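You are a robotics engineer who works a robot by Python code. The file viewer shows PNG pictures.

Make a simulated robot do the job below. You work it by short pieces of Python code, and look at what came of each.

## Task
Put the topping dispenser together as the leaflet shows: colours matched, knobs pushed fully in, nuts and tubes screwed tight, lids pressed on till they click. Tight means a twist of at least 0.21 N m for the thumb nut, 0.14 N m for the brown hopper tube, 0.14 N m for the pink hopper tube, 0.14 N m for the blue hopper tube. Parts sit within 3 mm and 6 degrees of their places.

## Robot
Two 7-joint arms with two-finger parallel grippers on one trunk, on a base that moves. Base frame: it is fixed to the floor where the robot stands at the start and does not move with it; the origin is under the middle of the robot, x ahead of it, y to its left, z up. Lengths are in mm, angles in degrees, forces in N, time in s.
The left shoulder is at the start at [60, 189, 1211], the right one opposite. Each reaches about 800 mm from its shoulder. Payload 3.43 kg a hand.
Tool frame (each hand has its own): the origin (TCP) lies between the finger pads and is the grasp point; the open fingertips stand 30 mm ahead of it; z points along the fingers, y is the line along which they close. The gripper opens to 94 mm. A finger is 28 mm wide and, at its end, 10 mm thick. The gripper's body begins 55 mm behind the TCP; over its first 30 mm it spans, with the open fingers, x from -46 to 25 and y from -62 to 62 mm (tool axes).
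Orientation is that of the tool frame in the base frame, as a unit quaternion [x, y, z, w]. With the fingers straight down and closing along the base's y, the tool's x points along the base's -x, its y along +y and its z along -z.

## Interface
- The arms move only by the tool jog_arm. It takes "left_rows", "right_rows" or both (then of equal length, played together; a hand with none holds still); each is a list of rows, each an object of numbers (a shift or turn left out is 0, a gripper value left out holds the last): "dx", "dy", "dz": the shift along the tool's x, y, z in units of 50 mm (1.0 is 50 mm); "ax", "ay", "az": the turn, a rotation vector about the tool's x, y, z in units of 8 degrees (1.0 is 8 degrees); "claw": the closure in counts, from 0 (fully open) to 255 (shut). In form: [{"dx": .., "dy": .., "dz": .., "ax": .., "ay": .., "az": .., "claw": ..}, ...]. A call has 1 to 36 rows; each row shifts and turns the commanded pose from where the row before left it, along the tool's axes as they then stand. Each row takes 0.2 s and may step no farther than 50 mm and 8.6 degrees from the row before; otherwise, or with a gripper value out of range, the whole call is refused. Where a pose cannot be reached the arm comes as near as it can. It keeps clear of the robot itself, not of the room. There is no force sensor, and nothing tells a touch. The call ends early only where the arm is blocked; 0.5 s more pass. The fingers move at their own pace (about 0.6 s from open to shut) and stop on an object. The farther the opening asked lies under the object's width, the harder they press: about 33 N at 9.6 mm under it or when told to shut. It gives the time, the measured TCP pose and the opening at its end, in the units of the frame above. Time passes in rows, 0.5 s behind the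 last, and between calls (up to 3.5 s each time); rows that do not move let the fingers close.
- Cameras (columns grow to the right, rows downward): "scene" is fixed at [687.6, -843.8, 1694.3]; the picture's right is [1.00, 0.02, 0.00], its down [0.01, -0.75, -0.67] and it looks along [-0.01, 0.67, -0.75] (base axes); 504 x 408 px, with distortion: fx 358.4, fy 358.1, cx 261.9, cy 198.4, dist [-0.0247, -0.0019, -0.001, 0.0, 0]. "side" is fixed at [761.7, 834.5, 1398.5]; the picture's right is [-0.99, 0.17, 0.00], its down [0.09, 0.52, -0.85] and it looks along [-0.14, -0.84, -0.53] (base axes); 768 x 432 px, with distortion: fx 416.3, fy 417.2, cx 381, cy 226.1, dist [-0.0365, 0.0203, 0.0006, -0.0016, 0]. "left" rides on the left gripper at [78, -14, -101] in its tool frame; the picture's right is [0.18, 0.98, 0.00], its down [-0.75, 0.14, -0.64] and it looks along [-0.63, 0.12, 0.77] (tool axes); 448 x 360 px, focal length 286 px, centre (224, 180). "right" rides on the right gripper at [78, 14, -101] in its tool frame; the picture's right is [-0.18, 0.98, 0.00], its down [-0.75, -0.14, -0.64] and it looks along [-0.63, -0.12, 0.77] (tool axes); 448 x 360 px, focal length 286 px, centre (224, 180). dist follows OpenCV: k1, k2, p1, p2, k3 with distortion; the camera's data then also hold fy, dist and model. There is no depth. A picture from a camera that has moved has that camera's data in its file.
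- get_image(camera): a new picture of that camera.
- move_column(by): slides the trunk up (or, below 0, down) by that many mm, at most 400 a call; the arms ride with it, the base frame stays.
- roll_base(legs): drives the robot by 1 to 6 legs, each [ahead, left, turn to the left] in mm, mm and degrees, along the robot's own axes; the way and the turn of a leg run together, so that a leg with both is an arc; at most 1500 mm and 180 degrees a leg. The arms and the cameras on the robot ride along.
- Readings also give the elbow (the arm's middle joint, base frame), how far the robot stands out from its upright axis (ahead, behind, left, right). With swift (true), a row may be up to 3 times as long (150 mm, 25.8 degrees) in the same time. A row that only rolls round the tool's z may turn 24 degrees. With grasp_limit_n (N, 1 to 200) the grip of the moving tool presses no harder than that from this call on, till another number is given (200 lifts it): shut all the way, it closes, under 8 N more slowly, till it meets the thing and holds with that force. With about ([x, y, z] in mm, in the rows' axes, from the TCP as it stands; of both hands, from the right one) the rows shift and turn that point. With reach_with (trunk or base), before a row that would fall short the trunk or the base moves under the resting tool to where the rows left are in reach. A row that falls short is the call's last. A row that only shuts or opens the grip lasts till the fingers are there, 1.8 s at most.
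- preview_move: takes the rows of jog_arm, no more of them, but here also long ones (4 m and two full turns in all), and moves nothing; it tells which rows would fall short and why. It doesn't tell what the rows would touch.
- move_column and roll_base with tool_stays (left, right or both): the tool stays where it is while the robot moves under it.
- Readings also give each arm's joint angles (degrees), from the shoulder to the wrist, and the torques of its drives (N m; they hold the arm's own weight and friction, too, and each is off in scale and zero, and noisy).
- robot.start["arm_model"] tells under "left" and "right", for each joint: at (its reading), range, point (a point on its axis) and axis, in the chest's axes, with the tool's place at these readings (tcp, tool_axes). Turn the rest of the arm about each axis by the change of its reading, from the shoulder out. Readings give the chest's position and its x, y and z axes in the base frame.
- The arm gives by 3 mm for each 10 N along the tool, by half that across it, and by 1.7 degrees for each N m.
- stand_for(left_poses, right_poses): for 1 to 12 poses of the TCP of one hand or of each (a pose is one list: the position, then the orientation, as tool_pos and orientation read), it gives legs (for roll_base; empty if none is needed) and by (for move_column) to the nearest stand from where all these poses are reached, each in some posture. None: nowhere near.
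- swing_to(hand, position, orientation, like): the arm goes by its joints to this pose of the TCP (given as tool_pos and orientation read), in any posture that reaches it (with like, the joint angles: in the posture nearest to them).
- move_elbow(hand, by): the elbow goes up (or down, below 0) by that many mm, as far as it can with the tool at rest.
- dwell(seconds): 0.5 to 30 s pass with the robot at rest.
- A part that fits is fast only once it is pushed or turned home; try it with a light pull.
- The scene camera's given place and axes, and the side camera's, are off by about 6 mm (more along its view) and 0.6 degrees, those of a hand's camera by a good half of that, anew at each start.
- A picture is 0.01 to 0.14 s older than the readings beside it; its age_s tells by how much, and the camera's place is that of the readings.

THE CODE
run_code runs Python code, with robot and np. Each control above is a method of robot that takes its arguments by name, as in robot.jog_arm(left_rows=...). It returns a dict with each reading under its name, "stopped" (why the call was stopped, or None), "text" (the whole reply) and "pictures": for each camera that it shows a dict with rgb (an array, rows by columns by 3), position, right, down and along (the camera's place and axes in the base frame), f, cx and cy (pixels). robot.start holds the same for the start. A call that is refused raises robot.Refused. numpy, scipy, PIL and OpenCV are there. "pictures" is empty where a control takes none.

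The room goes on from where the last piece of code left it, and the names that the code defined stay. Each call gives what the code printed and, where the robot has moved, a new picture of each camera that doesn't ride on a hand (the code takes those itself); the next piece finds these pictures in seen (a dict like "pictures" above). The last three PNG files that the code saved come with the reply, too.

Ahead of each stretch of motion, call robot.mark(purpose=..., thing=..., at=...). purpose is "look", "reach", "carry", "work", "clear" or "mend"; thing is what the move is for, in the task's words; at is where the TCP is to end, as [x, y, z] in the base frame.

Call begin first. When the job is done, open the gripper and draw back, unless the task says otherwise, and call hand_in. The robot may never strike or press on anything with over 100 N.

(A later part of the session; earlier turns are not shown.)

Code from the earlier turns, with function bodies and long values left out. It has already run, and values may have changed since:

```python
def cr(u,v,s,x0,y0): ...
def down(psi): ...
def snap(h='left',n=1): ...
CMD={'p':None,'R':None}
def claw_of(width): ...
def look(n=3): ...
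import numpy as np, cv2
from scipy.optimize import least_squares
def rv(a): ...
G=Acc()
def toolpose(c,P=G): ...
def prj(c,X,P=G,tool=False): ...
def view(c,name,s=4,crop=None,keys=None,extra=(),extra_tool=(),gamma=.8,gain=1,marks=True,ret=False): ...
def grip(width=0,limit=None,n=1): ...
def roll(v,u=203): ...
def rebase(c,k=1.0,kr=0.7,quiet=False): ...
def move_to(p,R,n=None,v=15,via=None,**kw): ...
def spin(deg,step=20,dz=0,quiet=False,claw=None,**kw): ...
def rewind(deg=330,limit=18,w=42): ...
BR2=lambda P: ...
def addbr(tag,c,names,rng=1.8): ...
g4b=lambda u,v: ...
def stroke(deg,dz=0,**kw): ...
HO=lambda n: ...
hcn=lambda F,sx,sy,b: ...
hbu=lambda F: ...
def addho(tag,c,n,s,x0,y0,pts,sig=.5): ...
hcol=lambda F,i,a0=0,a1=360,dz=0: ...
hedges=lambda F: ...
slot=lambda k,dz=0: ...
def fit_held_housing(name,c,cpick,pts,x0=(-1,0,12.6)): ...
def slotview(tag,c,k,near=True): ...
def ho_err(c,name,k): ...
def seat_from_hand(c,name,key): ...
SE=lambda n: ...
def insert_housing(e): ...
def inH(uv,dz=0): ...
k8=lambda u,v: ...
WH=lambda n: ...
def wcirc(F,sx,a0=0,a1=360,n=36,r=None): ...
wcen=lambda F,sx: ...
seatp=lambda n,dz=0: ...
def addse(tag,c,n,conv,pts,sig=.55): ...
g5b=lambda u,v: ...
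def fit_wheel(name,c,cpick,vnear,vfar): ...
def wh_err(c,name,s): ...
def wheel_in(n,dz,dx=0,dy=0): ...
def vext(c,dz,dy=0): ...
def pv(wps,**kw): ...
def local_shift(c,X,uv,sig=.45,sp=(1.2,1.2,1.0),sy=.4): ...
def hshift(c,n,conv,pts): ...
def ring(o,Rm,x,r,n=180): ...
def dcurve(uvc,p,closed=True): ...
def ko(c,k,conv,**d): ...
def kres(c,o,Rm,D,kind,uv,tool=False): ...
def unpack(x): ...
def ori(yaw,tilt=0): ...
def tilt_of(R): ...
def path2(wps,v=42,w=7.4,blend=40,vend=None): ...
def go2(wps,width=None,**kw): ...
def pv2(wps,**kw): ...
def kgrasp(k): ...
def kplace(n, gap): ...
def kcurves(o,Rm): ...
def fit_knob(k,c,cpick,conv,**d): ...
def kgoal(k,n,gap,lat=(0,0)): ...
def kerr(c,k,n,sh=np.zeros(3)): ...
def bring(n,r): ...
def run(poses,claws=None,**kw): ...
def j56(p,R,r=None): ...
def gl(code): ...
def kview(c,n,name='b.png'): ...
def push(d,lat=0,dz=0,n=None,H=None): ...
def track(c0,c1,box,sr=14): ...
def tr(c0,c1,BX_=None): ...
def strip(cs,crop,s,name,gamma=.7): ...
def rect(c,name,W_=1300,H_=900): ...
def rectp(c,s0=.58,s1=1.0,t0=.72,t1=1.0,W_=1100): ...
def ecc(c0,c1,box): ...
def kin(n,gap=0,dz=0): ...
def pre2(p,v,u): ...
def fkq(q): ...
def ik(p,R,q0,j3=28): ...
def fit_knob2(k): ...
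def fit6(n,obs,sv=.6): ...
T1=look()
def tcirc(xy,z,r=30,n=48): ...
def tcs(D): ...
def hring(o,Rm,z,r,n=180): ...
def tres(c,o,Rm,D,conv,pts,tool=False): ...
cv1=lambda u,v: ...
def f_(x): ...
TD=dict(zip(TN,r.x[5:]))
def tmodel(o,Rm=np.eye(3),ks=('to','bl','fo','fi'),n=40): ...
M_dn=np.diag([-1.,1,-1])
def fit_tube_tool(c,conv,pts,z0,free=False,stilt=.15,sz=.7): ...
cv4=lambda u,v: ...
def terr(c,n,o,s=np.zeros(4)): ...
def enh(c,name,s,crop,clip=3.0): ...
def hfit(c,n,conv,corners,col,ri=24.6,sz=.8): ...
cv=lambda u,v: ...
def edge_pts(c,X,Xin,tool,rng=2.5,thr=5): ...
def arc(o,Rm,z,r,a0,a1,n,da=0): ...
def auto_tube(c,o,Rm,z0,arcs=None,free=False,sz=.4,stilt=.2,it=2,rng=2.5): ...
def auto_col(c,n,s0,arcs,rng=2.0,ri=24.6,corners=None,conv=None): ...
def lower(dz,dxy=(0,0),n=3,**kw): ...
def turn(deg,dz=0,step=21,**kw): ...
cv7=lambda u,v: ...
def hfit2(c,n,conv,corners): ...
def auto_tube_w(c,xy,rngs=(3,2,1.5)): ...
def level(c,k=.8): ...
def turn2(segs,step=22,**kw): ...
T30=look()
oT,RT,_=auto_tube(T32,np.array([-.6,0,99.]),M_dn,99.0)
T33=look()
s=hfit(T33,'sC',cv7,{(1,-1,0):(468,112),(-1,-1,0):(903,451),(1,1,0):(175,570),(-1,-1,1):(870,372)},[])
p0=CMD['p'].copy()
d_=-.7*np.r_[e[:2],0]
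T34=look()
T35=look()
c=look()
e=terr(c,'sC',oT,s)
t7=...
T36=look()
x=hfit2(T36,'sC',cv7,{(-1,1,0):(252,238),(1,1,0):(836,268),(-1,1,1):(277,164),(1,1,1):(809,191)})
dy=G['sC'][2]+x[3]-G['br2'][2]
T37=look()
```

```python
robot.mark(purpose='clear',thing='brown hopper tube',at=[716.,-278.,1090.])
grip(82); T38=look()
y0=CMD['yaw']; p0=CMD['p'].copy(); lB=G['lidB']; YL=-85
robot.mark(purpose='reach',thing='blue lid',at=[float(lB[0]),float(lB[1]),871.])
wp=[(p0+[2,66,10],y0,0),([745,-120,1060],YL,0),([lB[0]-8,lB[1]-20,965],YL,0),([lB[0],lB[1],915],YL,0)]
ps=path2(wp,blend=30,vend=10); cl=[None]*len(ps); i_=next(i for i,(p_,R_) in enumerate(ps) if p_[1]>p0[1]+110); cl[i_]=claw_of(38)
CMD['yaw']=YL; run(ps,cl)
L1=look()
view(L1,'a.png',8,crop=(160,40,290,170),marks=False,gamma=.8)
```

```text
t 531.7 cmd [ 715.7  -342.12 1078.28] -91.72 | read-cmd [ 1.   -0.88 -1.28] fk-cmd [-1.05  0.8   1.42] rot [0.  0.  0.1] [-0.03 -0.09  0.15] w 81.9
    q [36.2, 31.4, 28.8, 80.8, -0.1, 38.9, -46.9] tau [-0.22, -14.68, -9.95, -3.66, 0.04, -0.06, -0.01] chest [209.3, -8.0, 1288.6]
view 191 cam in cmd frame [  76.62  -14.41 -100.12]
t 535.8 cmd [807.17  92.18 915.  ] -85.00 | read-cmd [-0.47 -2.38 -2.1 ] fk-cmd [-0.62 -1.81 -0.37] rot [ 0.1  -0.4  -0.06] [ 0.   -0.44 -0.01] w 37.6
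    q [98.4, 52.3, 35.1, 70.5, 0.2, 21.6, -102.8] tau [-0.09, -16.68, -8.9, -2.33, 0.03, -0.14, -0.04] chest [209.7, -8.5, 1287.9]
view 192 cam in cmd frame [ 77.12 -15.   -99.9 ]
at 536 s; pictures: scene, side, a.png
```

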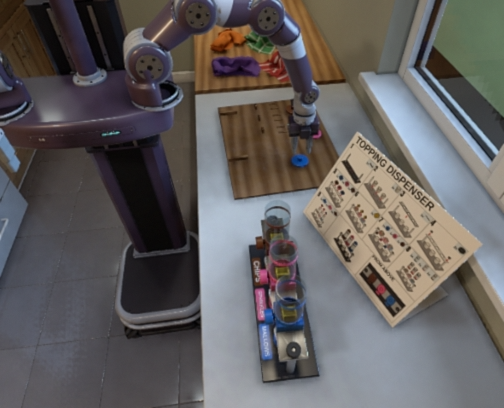

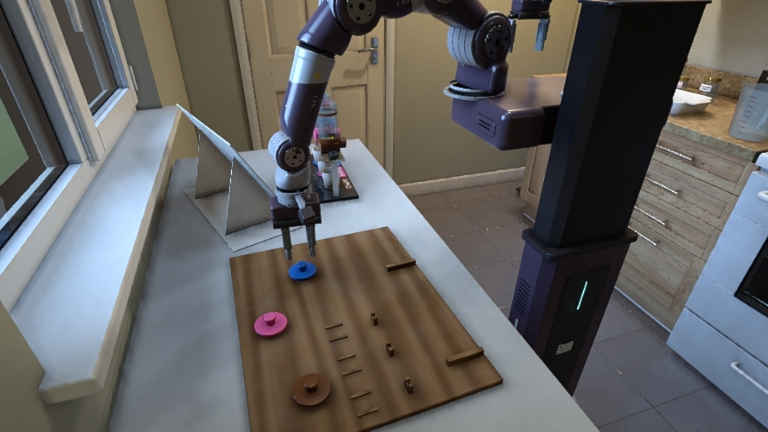

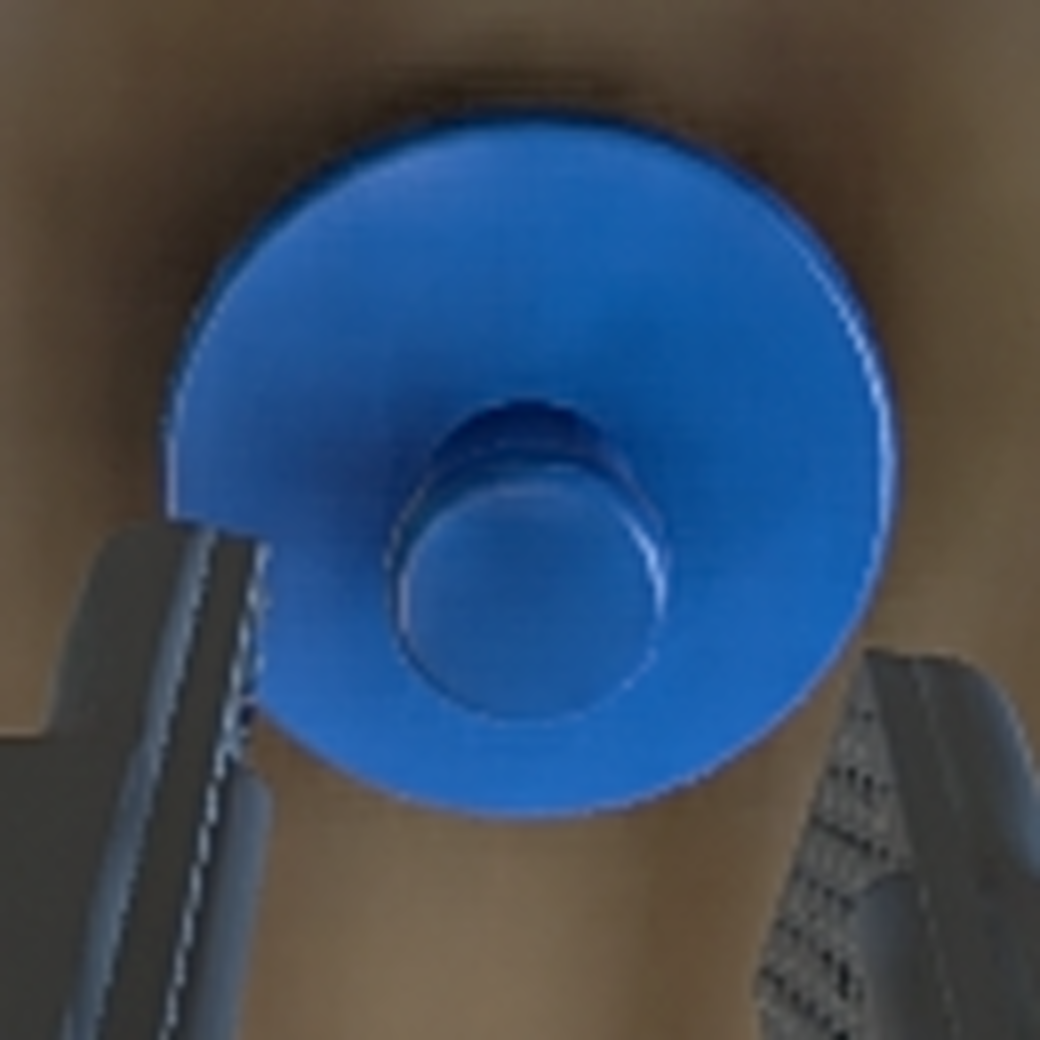

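```python
LN=['Rd','t','hk','rk','rb']; LD=dict(Rd=30,t=3.5,hk=16,rk=10.3,rb=9.5)
def lcs(D): return dict(d=(0,D['Rd']),db=(-D['t'],D['Rd']),kb=(.8,D['rb']),k=(D['hk'],D['rk']))
def lres(c,o,Rm,D,conv,pts,tool=False):
    r=[]; cs=lcs(D)
    for k,ps in pts.items():
        uv=prj(c,hring(o,Rm,*cs[k]),tool=tool); r+=[dcurve(uv,np.array(conv(*p),float)) for p in ps]
    return np.array(r)
LO=[(L1,'B',lambda u,v:cr(u,v,8,160,40),dict(d=[(530,822),(330,768),(740,757),(160,470),(902,470),(860,620)],db=[(530,102),(340,152),(730,155)],kb=[(530,398),(450,432),(610,432)],k=[(530,726),(385,580),(672,580),(430,675),(630,680)])),
 (T30,'P',lambda u,v:cr(u,v,7,140,80),dict(d=[(250,843),(47,675),(428,700),(100,780),(380,790)],db=[(230,536),(120,565),(350,570)],kb=[(232,665)],k=[(220,828),(152,765),(290,770)])),
 (T30,'B',lambda u,v:cr(u,v,7,140,80),dict(d=[(1482,250),(1440,375),(1350,440),(1023,310),(1060,415)],db=[(1280,72),(1130,135),(1400,105)],kb=[(1265,241),(1190,300)],k=[(1362,345),(1340,390)])),
 (T1,'B',lambda u,v:cr(u,v,9,0,0),dict(d=[(330,492),(150,450),(30,375)],db=[(585,220),(555,90),(540,380)],kb=[(290,150),(260,70)],k=[(130,298)]))]
def f_(x):
    D=dict(zip(LN,x[5:10])); S_={L1['id']:x[10:13],T30['id']:x[13:16],T1['id']:x[16:19]}; r=[]
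    for c,k,conv,pts in LO: r+=list(lres(c,np.r_[x[0:2] if k=='B' else x[2:4],x[4]]+S_[c['id']],np.eye(3),D,conv,pts)/.4)
    return np.r_[r,x[10:]/.7,(x[5:10]-[LD[k] for k in LN])/2]
r=least_squares(f_,np.r_[G['lidB'],G['lidP'],840,[LD[k] for k in LN],np.zeros(9)]); x=r.x; LD=dict(zip(LN,x[5:10])); zL=x[4]
sd=np.sqrt(np.diag(np.linalg.inv(r.jac.T@r.jac)))
print(x[:5],sd[:5],{k:round(float(v),2) for k,v in LD.items()},x[10:],np.sqrt((r.fun**2).mean()))
LID={'B':x[0:2]+x[10:12],'P':x[2:4],'C':G['lidC']}; zLB=zL+x[12]
def lmodel(o,Rm=np.eye(3),n=40): cs=lcs(LD); return [hring(o,Rm,*cs[k],n) for k in('d','db','k')]
view(L1,'a.png',8,crop=(160,40,290,170),marks=False,gamma=.8,extra=lmodel(np.r_[LID['B'],zLB])); print(toolpose(L1)[0])
```

```text
[807.7   92.05 868.13 245.82 842.09] [0.43 0.44 0.48 0.76 0.83] {'Rd': 30.26, 't': 3.82, 'hk': 16.2, 'rk': 10.76, 'rb': 9.09} [-0.39 -0.48 -0.18  0.21  0.67  0.15  0.18 -0.19  0.03] 1.033722436658989
[806.69  90.5  913.57]
at 536 s; pictures: a.png
```

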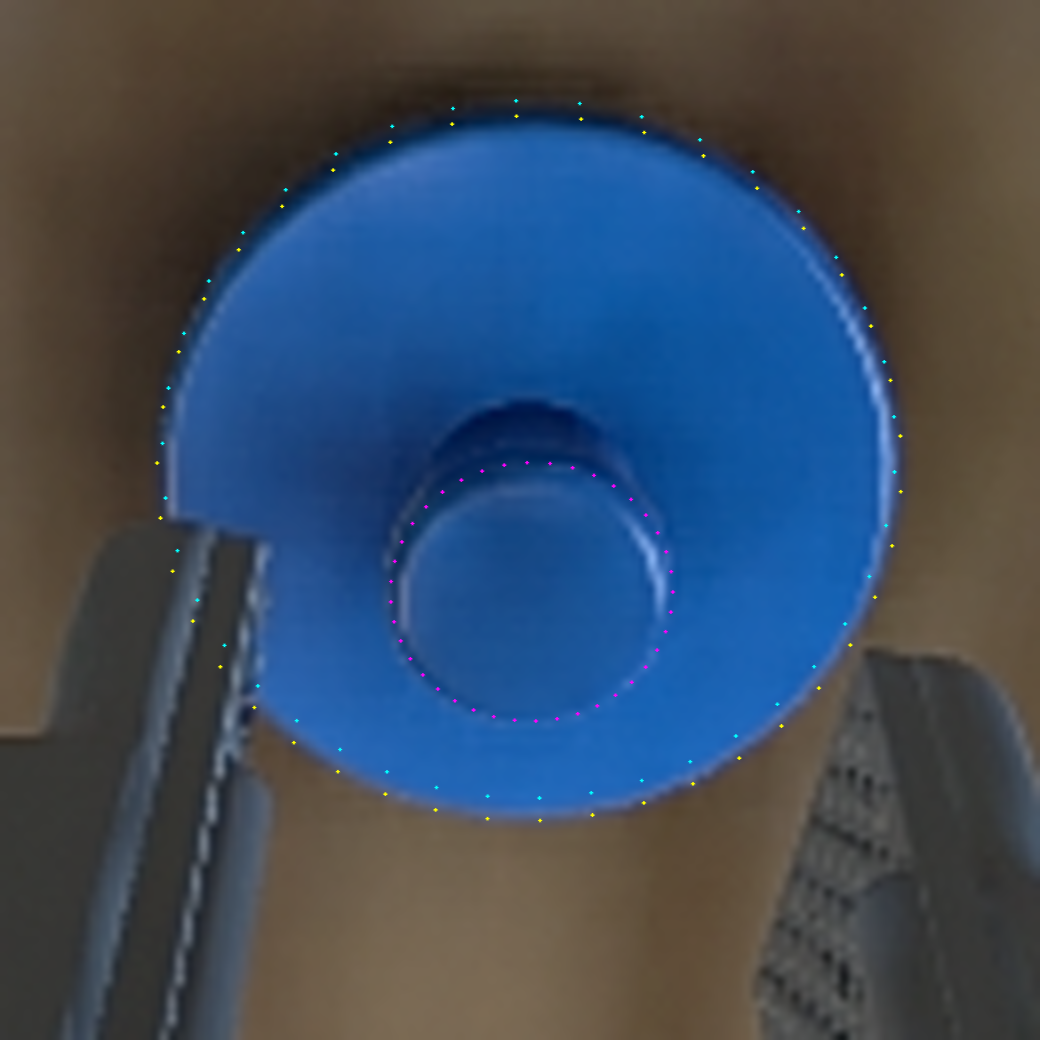

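```python
import inspect
print(toolpose(L1), L1['cp'])
ex=np.vstack(lmodel(np.r_[LID['B'],zL]))
view(L1,'a.png',2,marks=False,extra=ex)
from PIL import Image
s=snap('side',3); Image.fromarray(np.clip(s['rgb'],0,255).astype('uint8')).resize((1536,864),Image.LANCZOS).save('b.png')
s=snap('scene',3); Image.fromarray(np.clip(s['rgb'],0,255).astype('uint8')).resize((1512,1224),Image.LANCZOS).save('c.png')
```

```text
(array([806.69,  90.5 , 913.57]), array([[-0.09,  1.  ,  0.01],
       [ 1.  ,  0.09,  0.  ],
       [ 0.  ,  0.01, -1.  ]])) [807.17  92.18 915.  ]
at 536 s; pictures: a.png, b.png, c.png
```

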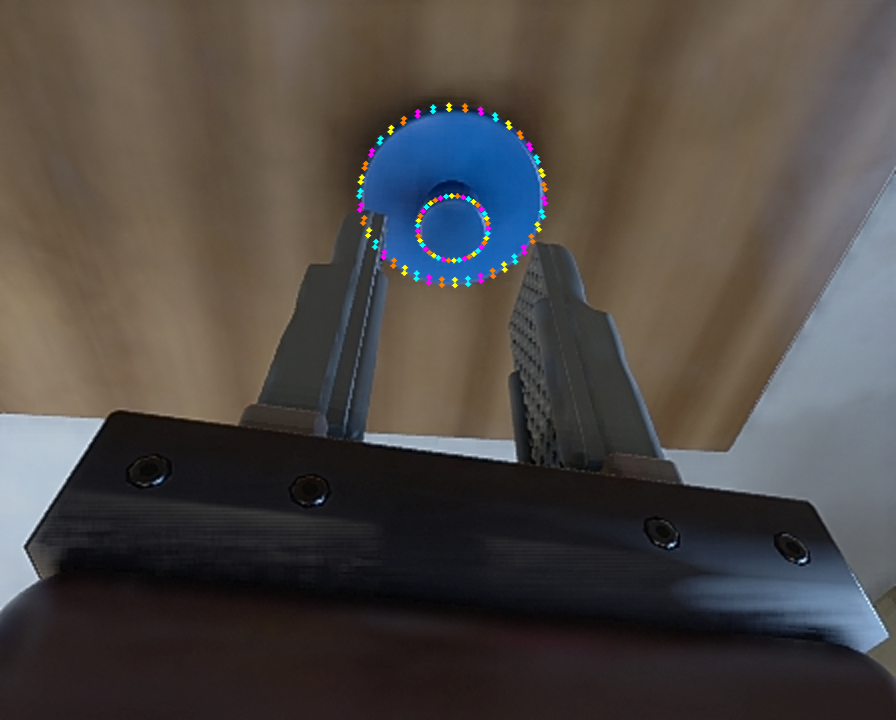

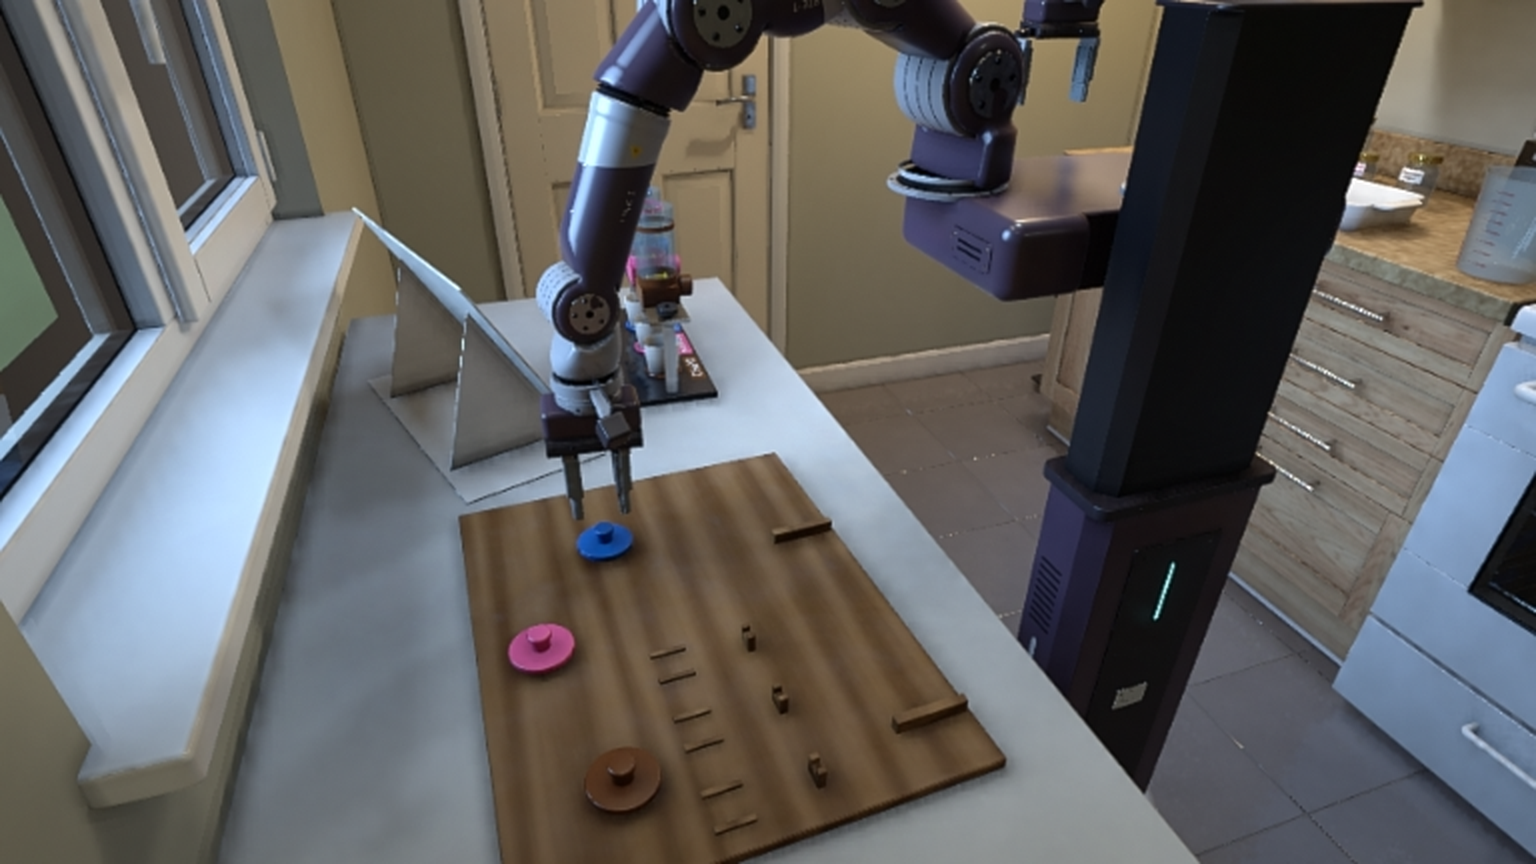

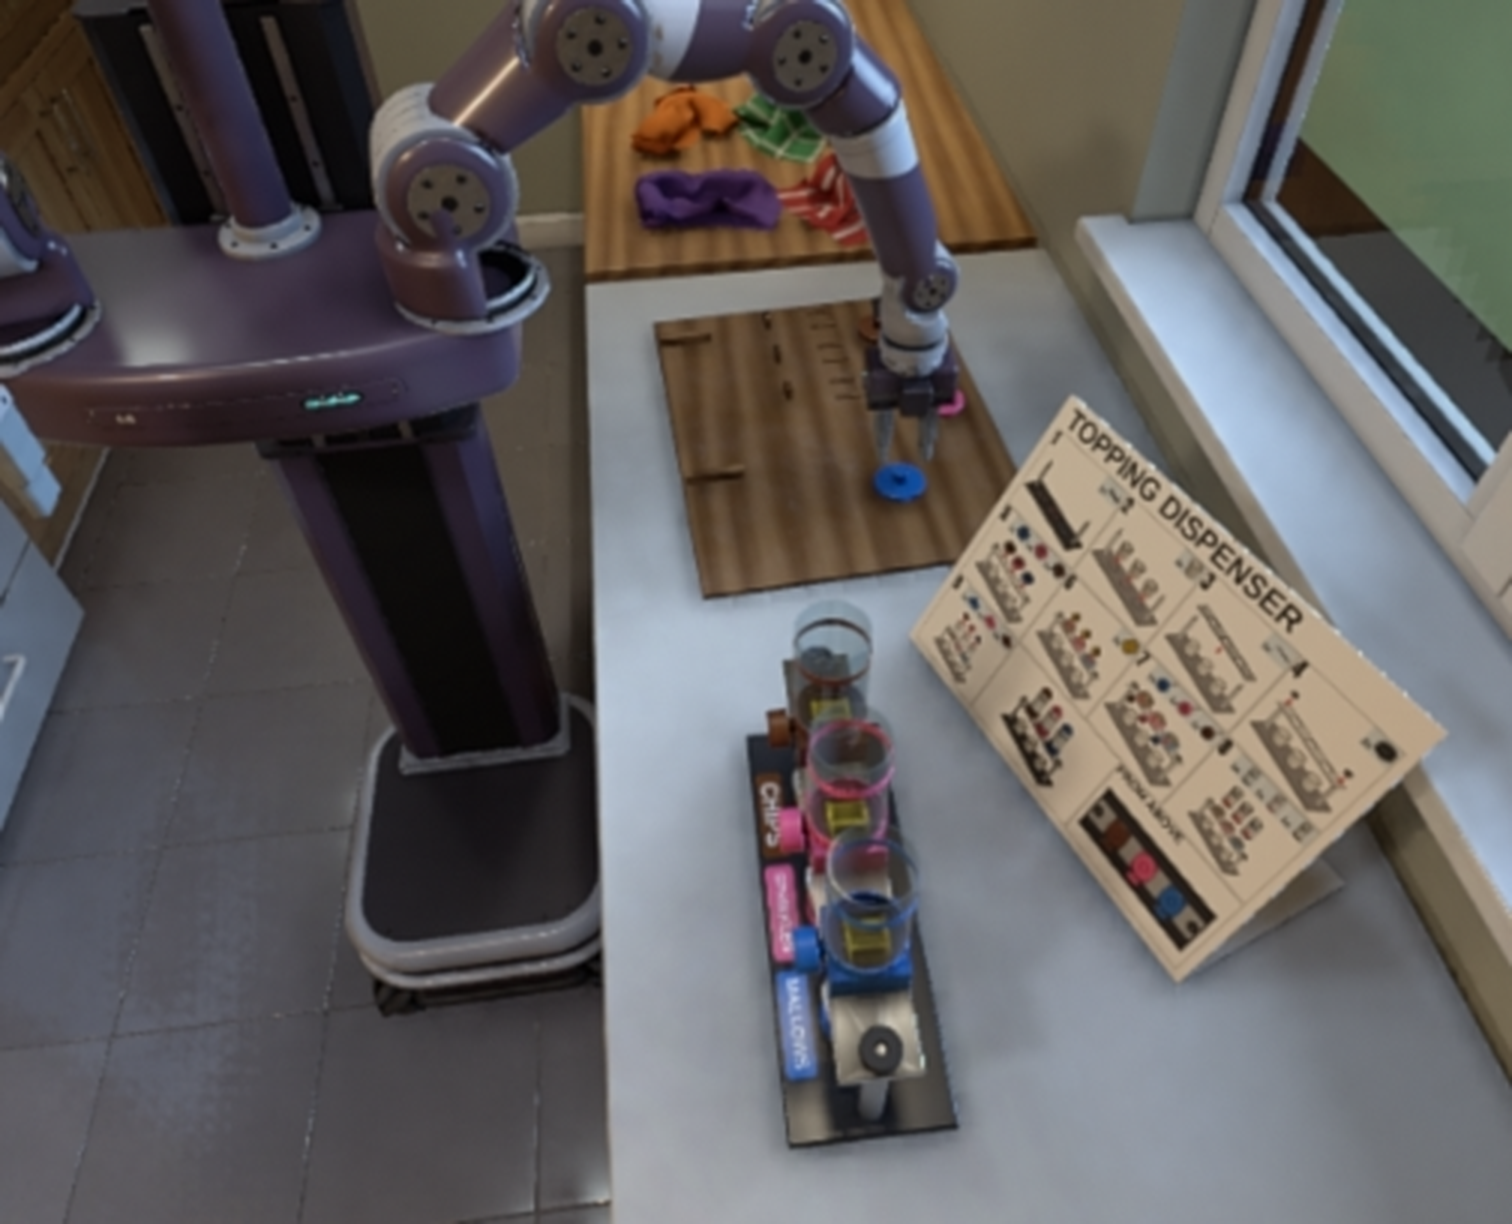

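```python
rebase(L1,.9,.8)
tgt=np.r_[LID['B'][0]-.1,LID['B'][1]-.2,874.0]
robot.mark(purpose='reach',thing='blue lid',at=[float(x) for x in tgt])
move_to(tgt,down(CMD['yaw']),v=14)
L2=look(); print(toolpose(L2))
ex=np.vstack(lmodel(np.r_[LID['B'],zL]))
view(L2,'a.png',4,crop=(130,70,330,230),marks=False,extra=ex)
view(L2,'b.png',4,crop=(130,70,330,230),marks=False)
```

```text
rebase [-0.47 -1.68 -1.43] [ 0.05 -0.47 -0.08]
t 537.2 cmd [807.21  91.37 874.  ] -85.07 | read-cmd [-0.31  0.13 -1.  ] fk-cmd [-1.26  0.06  0.92] rot [0.07 0.25 0.01] [-0.07  0.27 -0.02] w 37.4
    q [98.5, 60.1, 34.1, 65.0, -0.2, 21.0, -102.6] tau [-0.47, -16.6, -8.36, -2.44, 0.06, -0.13, -0.01] chest [209.8, -8.5, 1287.9]
view 195 cam in cmd frame [  78.74  -14.09 -101.1 ]
(array([806.55,  91.73, 873.67]), array([[-0.09,  1.  , -0.  ],
       [ 1.  ,  0.09,  0.  ],
       [ 0.  , -0.  , -1.  ]]))
at 537 s; pictures: scene, side, a.png, b.png
```

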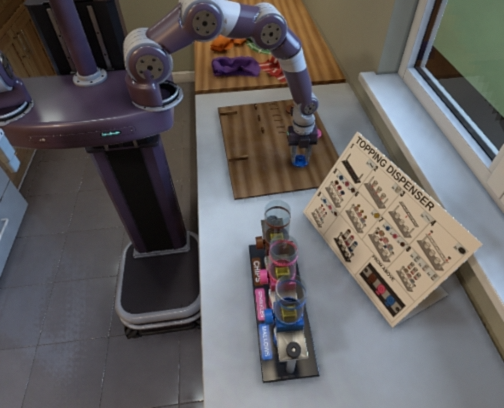

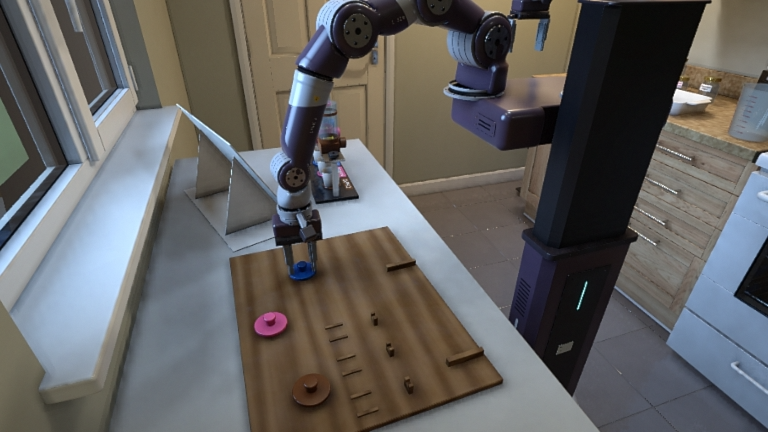

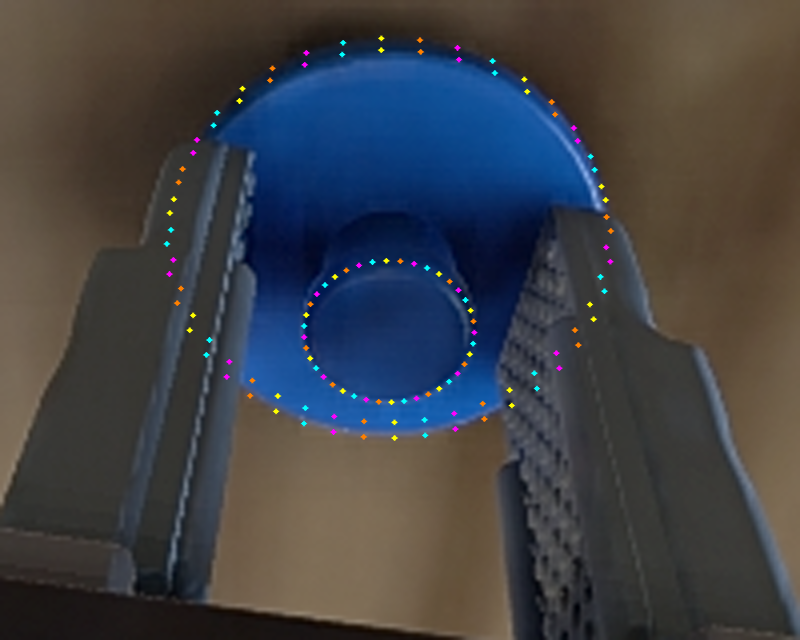

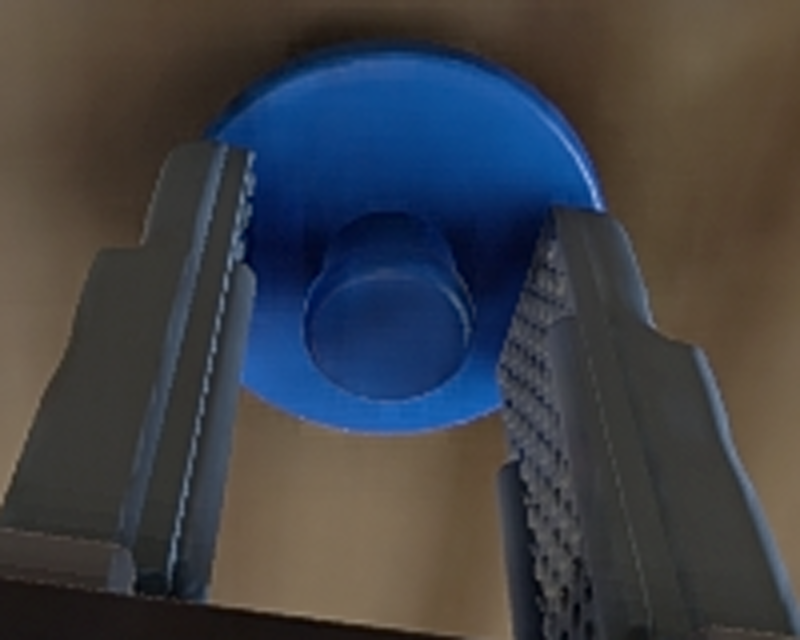

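```python
LARC=dict(d=[(-32,32)],db=[(135,235)],k=[(-95,95)],kb=[(140,220)])
def auto_lid(c,o,z0=None,sz=1.,stilt=.3,rngs=(3,2,1.5),arcs=None,tilt0=(0,0),free=False,quiet=False):
    x=np.r_[o,tilt0]; z0=o[2] if z0 is None else z0; LN=['Rd','t','hk','rk','rb']
    if free: x=np.r_[x,[LD[k] for k in LN]]
    for rng in rngs:
        D=dict(LD,**(dict(zip(LN,x[5:])) if free else {})); cs=lcs(D); Rm=rv([x[3],x[4],0])@M_dn
        pts={k:[tuple(p) for a0,a1 in aa for p in edge_pts(c,arc(x[:3],Rm,*cs[k],a0,a1,22),arc(x[:3],Rm,*cs[k],a0,a1,22,1),True,rng,thr=2.5)] for k,aa in (arcs or LARC).items()}
        def f_(x):
            D=dict(LD,**(dict(zip(LN,x[5:])) if free else {}))
            e_=lres(c,x[:3],rv([x[3],x[4],0])@M_dn,D,lambda u,v:(u,v),pts,tool=True)/.3; e_=np.sign(e_)*np.sqrt(np.log1p(e_**2))*.5
            return np.r_[e_,(x[2]-z0)/sz,(x[3:5]-tilt0)/stilt,(x[5:]-[LD[k] for k in LN])/.4 if free else []]
        x=least_squares(f_,x).x
    D=dict(LD,**(dict(zip(LN,x[5:])) if free else {}))
    e_=lres(c,x[:3],rv([x[3],x[4],0])@M_dn,D,lambda u,v:(u,v),pts,tool=True)
    if not quiet: print('lid',x[:3],'tilt',x[3:5],'n',{k:len(v) for k,v in pts.items()},'median px',np.median(np.abs(e_)).round(2),x[5:])
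    return x
p,R=toolpose(L2); o=R.T@(np.r_[LID['B'],zL]-p); print(o)
x=auto_lid(L2,o); xf=auto_lid(L2,o,free=True)
view(L2,'a.png',4,crop=(130,70,330,230),marks=False,extra_tool=np.vstack(lmodel(x[:3],rv([x[3],x[4],0])@M_dn)))
```

```text
[-0.24  0.83 31.57]
lid [-0.78  0.92 32.76] tilt [-0.08  0.27] n {'d': 22, 'db': 16, 'k': 22, 'kb': 21} median px 0.11 []
lid [-0.23  0.84 32.03] tilt [-0.09  0.09] n {'d': 22, 'db': 17, 'k': 22, 'kb': 21} median px 0.08 [29.98  3.81 16.21 10.77  8.87]
at 537 s; pictures: a.png
```

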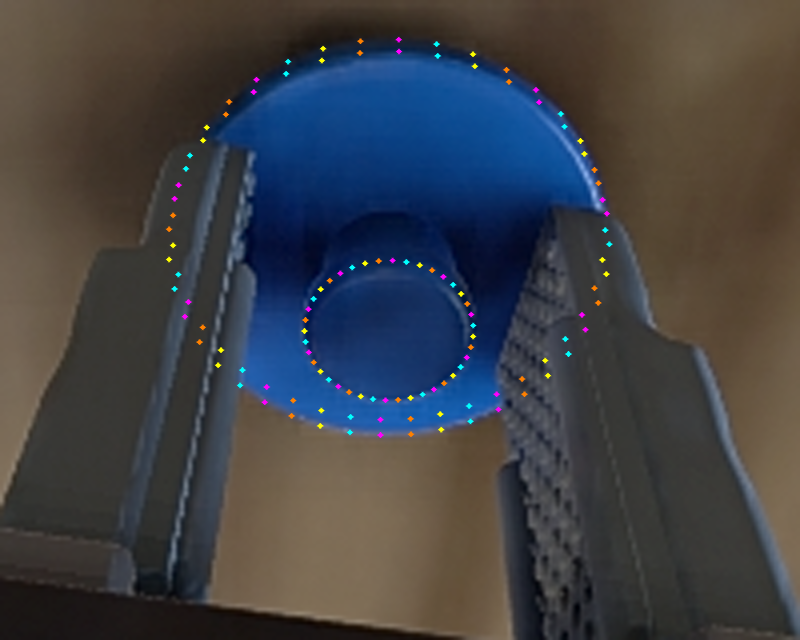

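```python
d=CMD['R']@np.array([-.2,.6,1.2])
run([(CMD['p']+d*.6,CMD['R']),(CMD['p']+d,CMD['R'])],[claw_of(28),None],check=False,grasp_limit_n=25)
grip(0,25)
L3=look()
x=auto_lid(L3,np.array([-.2,0,30.9]),arcs=dict(d=[(-25,25)],db=[(130,240)],k=[(-45,45)],kb=[(145,215)]),free=True)
view(L3,'a.png',4,crop=(130,70,330,230),marks=False,extra_tool=np.vstack(lmodel(x[:3],rv([x[3],x[4],0])@M_dn)))
view(L3,'b.png',4,crop=(130,70,330,230),marks=False)
```

```text
t 538.0 cmd [807.83  91.22 872.8 ] -85.07 | read-cmd [0.27 0.58 2.2 ] fk-cmd [-0.41  0.69  2.49] rot [0.07 0.25 0.01] [-0.04  0.15 -0.02] w 27.9
    q [98.5, 60.3, 33.9, 64.7, -0.2, 21.2, -102.6] tau [-0.91, -15.72, -7.7, -1.9, 0.06, -0.07, -0.05] chest [209.3, -8.6, 1287.9]
t 538.9 cmd [807.83  91.22 872.8 ] -85.07 | read-cmd [0.27 0.38 2.2 ] fk-cmd [-0.66 -0.01  1.99] rot [-0.01  0.16  0.09] [-0.04  0.15  0.08] w 20.4
    q [98.4, 60.3, 34.0, 64.7, -0.2, 21.1, -102.4] tau [-0.46, -15.07, -7.73, -2.0, 0.21, 0.0, -0.08] chest [209.3, -8.4, 1287.9]
view 196 cam in cmd frame [  78.53  -13.52 -103.6 ]
lid [-0.06  0.06 31.5 ] tilt [-0.04  0.08] n {'d': 19, 'db': 13, 'k': 21, 'kb': 21} median px 0.12 [29.93  3.79 16.17 10.69  8.85]
at 539 s; pictures: scene, side, a.png, b.png
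```

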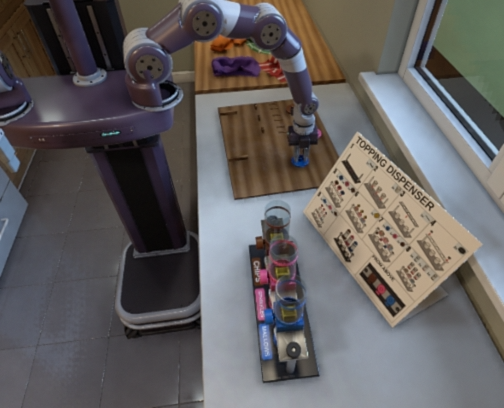

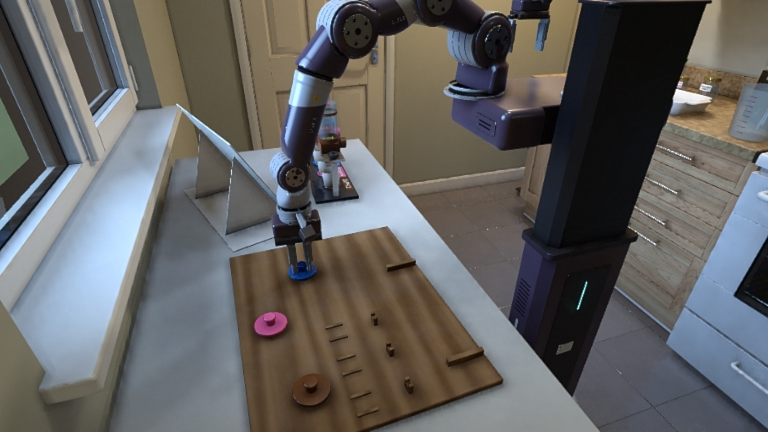

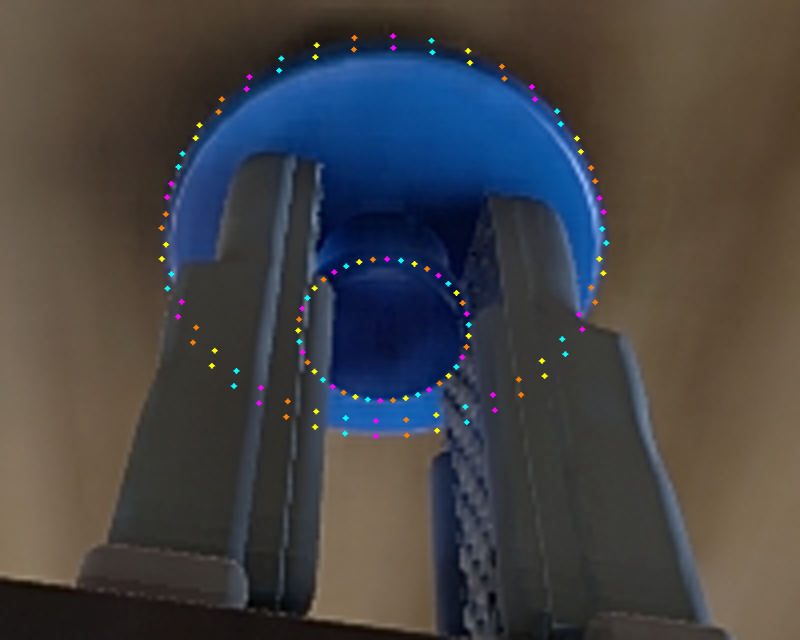

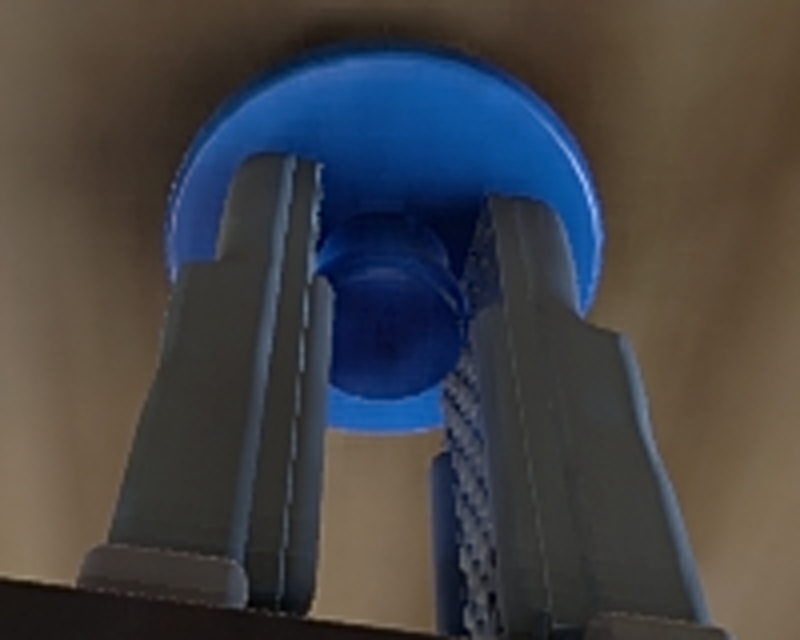

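```python
OLB=x[:3].copy(); LD.update(dict(zip(['Rd','t','hk','rk','rb'],x[5:])))
TUB={'B':np.array([736.5,-529.4]),'P':np.array([725.9,-436.0]),'C':np.array([714.5,-340.9])}
pt=pre2(np.r_[TUB['B'],1152],-175,203); print(pt)
p0=CMD['p'].copy()
W=[(p0+[0,0,50],CMD['yaw'],0),(np.array([752,-90,1090.]),-84,0),(np.array([728,-240,1154.]),-83.2,0),(pt,-83.2,0)]
ps=path2(W,v=44,blend=60,vend=14)
for p,R in ps: print(p.round(0),j56(p,R))
pv2(W)
```

```text
[ 713.28 -394.01 1152.  ]
[808.  91. 887.] j1 98.4 radius 423 wrist z -95 lean out 0.0 lean along 0.1
[806.  87. 915.] j1 97.8 radius 420 wrist z -67 lean out 0.0 lean along 0.1
[799.  63. 948.] j1 94.9 radius 407 wrist z -35 lean out 0.0 lean along 0.1
[790.  34. 976.] j1 91.2 radius 392 wrist z -7 lean out 0.0 lean along 0.1
[ 781.    5. 1003.] j1 87.0 radius 379 wrist z 20 lean out 0.0 lean along 0.1
[ 772.  -25. 1030.] j1 82.6 radius 368 wrist z 47 lean out 0.0 lean along 0.1
[ 763.  -54. 1057.] j1 77.9 radius 359 wrist z 74 lean out 0.0 lean along 0.1
[ 755.  -86. 1082.] j1 72.7 radius 353 wrist z 99 lean out 0.0 lean along 0.1
[ 747. -121. 1102.] j1 66.9 radius 353 wrist z 119 lean out 0.0 lean along 0.1
[ 741. -158. 1119.] j1 60.9 radius 358 wrist z 136 lean out 0.1 lean along 0.1
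[ 735. -196. 1135.] j1 55.0 radius 367 wrist z 152 lean out 0.1 lean along 0.1
[ 730. -235. 1147.] j1 49.4 radius 381 wrist z 164 lean out 0.1 lean along 0.0
[ 725. -275. 1152.] j1 44.1 radius 399 wrist z 170 lean out 0.1 lean along 0.0
[ 721. -316. 1153.] j1 39.3 radius 422 wrist z 170 lean out 0.1 lean along 0.0
[ 717. -355. 1153.] j1 35.2 radius 446 wrist z 170 lean out 0.1 lean along 0.0
[ 715. -381. 1152.] j1 32.7 radius 463 wrist z 169 lean out 0.1 lean along 0.0
[ 713. -394. 1152.] j1 31.6 radius 472 wrist z 169 lean out 0.1 lean along 0.0
at 539 s; pictures: scene, side
```

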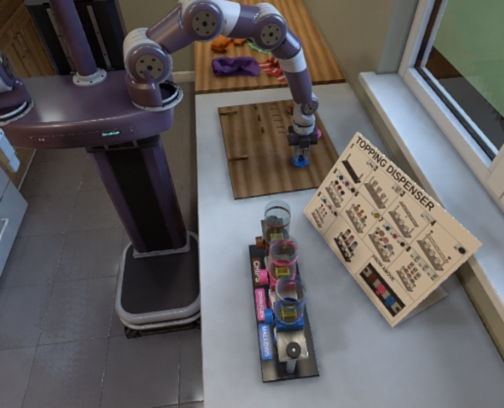

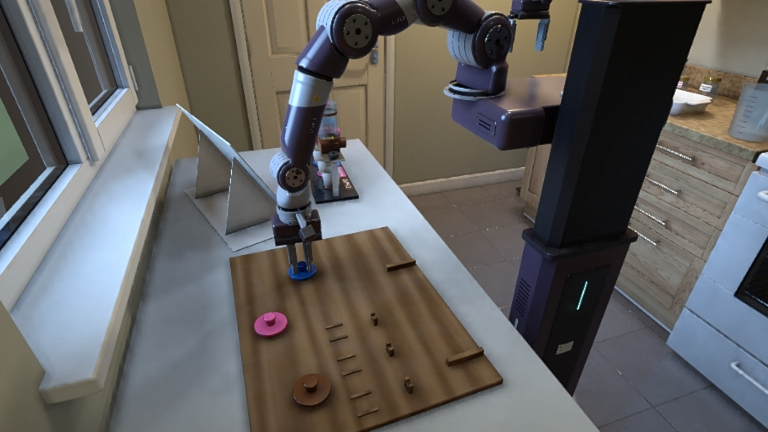

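```python
print(pv2(W,v=44,blend=60,vend=14))
robot.mark(purpose='carry',thing='blue lid',at=[736.5,-529.4,1152.])
go2(W,v=44,blend=60,vend=14)
roll(-175)
L4=look(); print(toolpose(L4))
ex=np.vstack(tmodel(np.r_[TUB['B'],977.4],ks=('to','bl','bu')))
view(L4,'a.png',4,crop=(130,30,330,230),marks=False,extra=ex)
view(L4,'b.png',2,marks=False)
```

```text
(17, 'every row is in reach')
t 543.3 cmd [ 713.28 -394.01 1152.  ] -83.20 | read-cmd [ 1.72 -0.09  0.4 ] fk-cmd [2.66 0.75 1.13] rot [-0.02  0.32  0.01] [-0.1   0.15 -0.08] w 20.4
    q [32.0, 32.4, 20.5, 73.1, 0.2, 54.0, -34.6] tau [0.14, -16.08, -10.49, -4.3, 0.09, -0.04, -0.05] chest [210.3, -10.0, 1286.9]
t 545.3 rolled [137.4, 1.5, 0.0] base uv [ 206.34 -178.68] -80.9 cmd [ 737.83 -529.94 1152.  ] -83.26 zread 1153.3 1152.7942549837435 w 20.4
view 197 cam in cmd frame [  78.9   -12.05 -102.5 ]
(array([ 738.28, -529.53, 1153.14]), array([[-0.12,  0.99, -0.  ],
       [ 0.99,  0.12, -0.  ],
       [-0.  , -0.  , -1.  ]]))
at 545 s; pictures: scene, side, a.png, b.png
```

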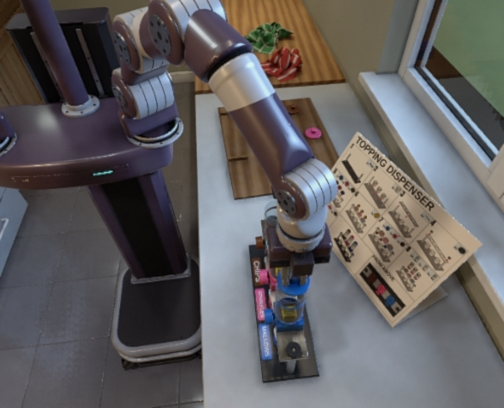

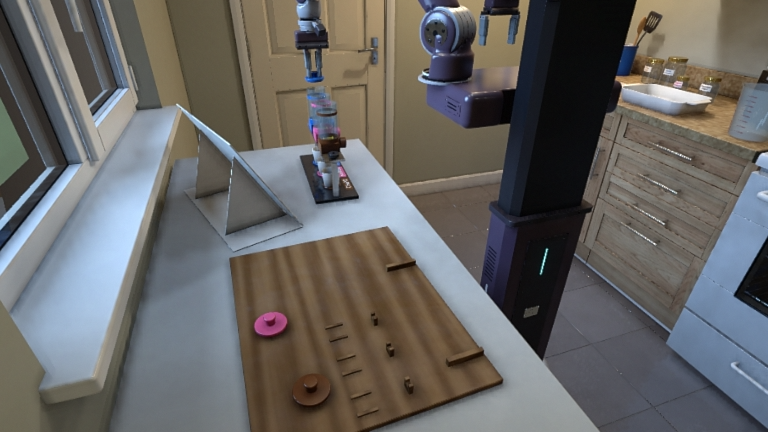

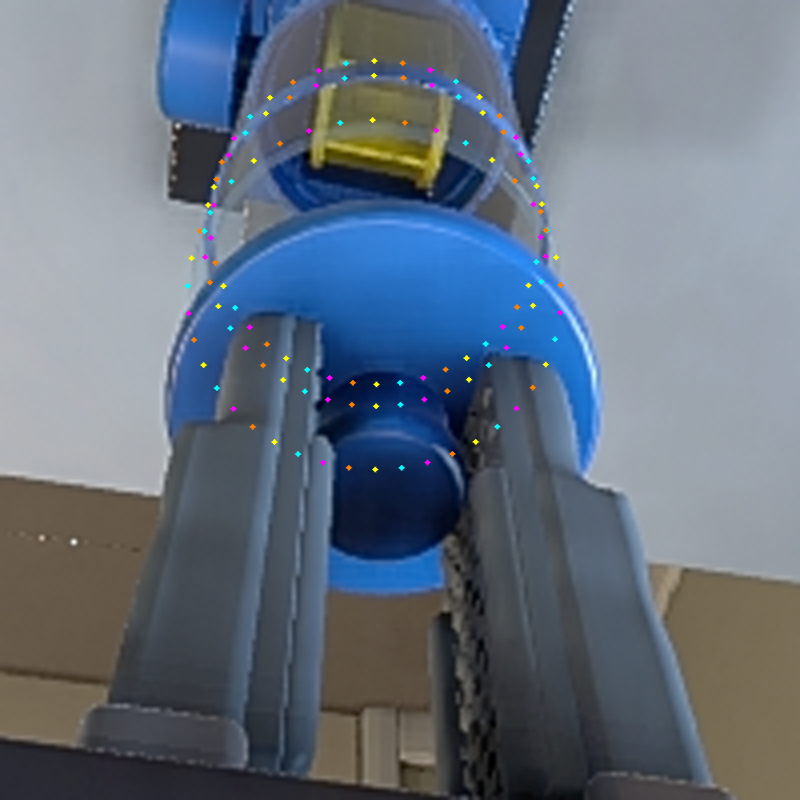

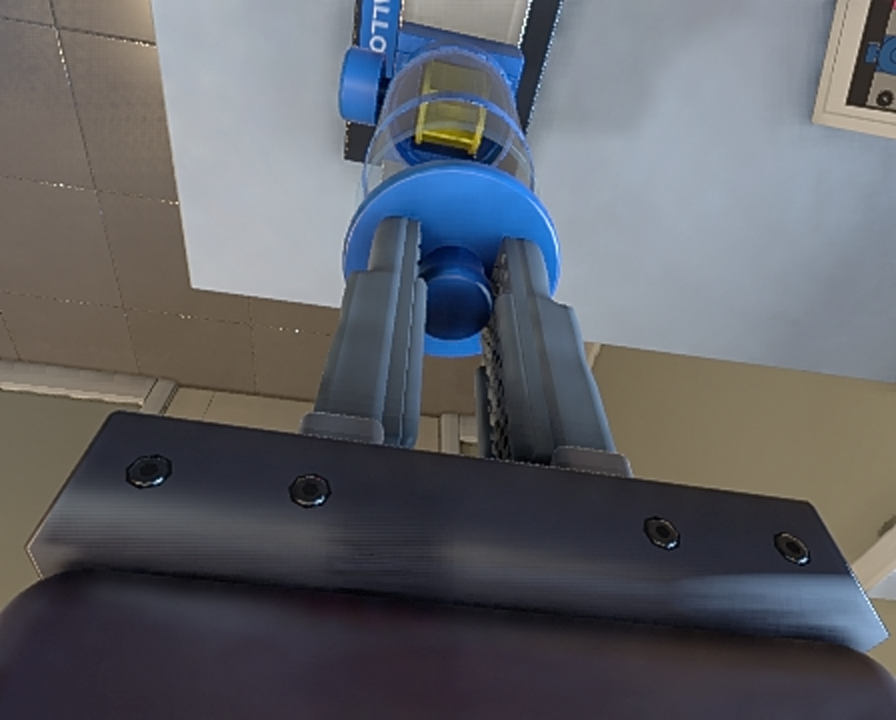

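```python
def fit_top(c,o,arcs,sz=1.2,stilt=.3,rngs=(2.5,1.5,1.2),thr=2,z0=None,tilt0=None):
    """o: centre of the tube's top in the tool frame"""
    cs=tcs(TD); H=TD['H']; p,R=toolpose(c); up=R.T@[0,0,1.]; t0=np.degrees(np.cross([0,0,-1.],up))[:2] if tilt0 is None else np.array(tilt0)
    x=np.r_[o,t0]; z0=o[2] if z0 is None else z0
    def fr(x): Rm=rv([x[3],x[4],0])@M_dn; return x[:3]-Rm[:,2]*H,Rm
    for rng in rngs:
        of,Rm=fr(x)
        pts={k:[tuple(q) for a0,a1 in aa for q in edge_pts(c,arc(of,Rm,*cs[k],a0,a1,26),arc(of,Rm,*cs[k],a0,a1,26,1),True,rng,thr=thr)] for k,aa in arcs.items()}
        def f_(x):
            e_=tres(c,*fr(x),TD,lambda u,v:(u,v),pts,tool=True)/.3; return np.r_[np.sign(e_)*np.sqrt(np.log1p(e_**2))*.5,(x[2]-z0)/sz,(x[3:]-t0)/stilt]
        x=least_squares(f_,x).x
    e_=tres(c,*fr(x),TD,lambda u,v:(u,v),pts,tool=True)
    print('top',x[:3],'tilt',x[3:],'prior',t0,'n',{k:len(v) for k,v in pts.items()},'median px',np.median(np.abs(e_)).round(2)); return x,fr(x)
p,R=toolpose(L4); o=R.T@(np.r_[TUB['B'],1088.3]-p); print(o)
for A_ in (dict(bl=[(110,250)]),dict(bl=[(110,250)],bu=[(125,235)]),dict(to=[(130,230)]),dict(bl=[(110,250)],bu=[(125,235)],to=[(130,230)])):
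    xt,(of,Rm)=fit_top(L4,o,A_)
xl=auto_lid(L4,OLB,arcs=dict(d=[(-20,20)],db=[(120,240)],k=[(-45,45)],kb=[(145,215)]),sz=.3)
view(L4,'a.png',8,crop=(165,30,285,120),marks=False,extra_tool=np.vstack(tmodel(of,Rm,ks=('to','bl','bu'))))
view(L4,'b.png',8,crop=(165,30,285,120),marks=False,gamma=1.2)
```

```text
[ 0.34 -1.5  64.84]
top [ 0.38 -1.06 64.42] tilt [-0.23  0.02] prior [-0.22  0.  ] n {'bl': 23} median px 0.16
top [ 0.25 -1.   64.56] tilt [-0.23  0.06] prior [-0.22  0.  ] n {'bl': 24, 'bu': 23} median px 0.24
top [ 0.   -0.64 65.03] tilt [-0.22 -0.01] prior [-0.22  0.  ] n {'to': 24} median px 0.13
top [ 0.11 -0.76 64.84] tilt [-0.14  0.13] prior [-0.22  0.  ] n {'bl': 23, 'bu': 22, 'to': 25} median px 0.18
lid [-0.14  0.06 31.58] tilt [0.03 0.2 ] n {'d': 19, 'db': 19, 'k': 20, 'kb': 22} median px 0.1 []
at 545 s; pictures: a.png, b.png
```

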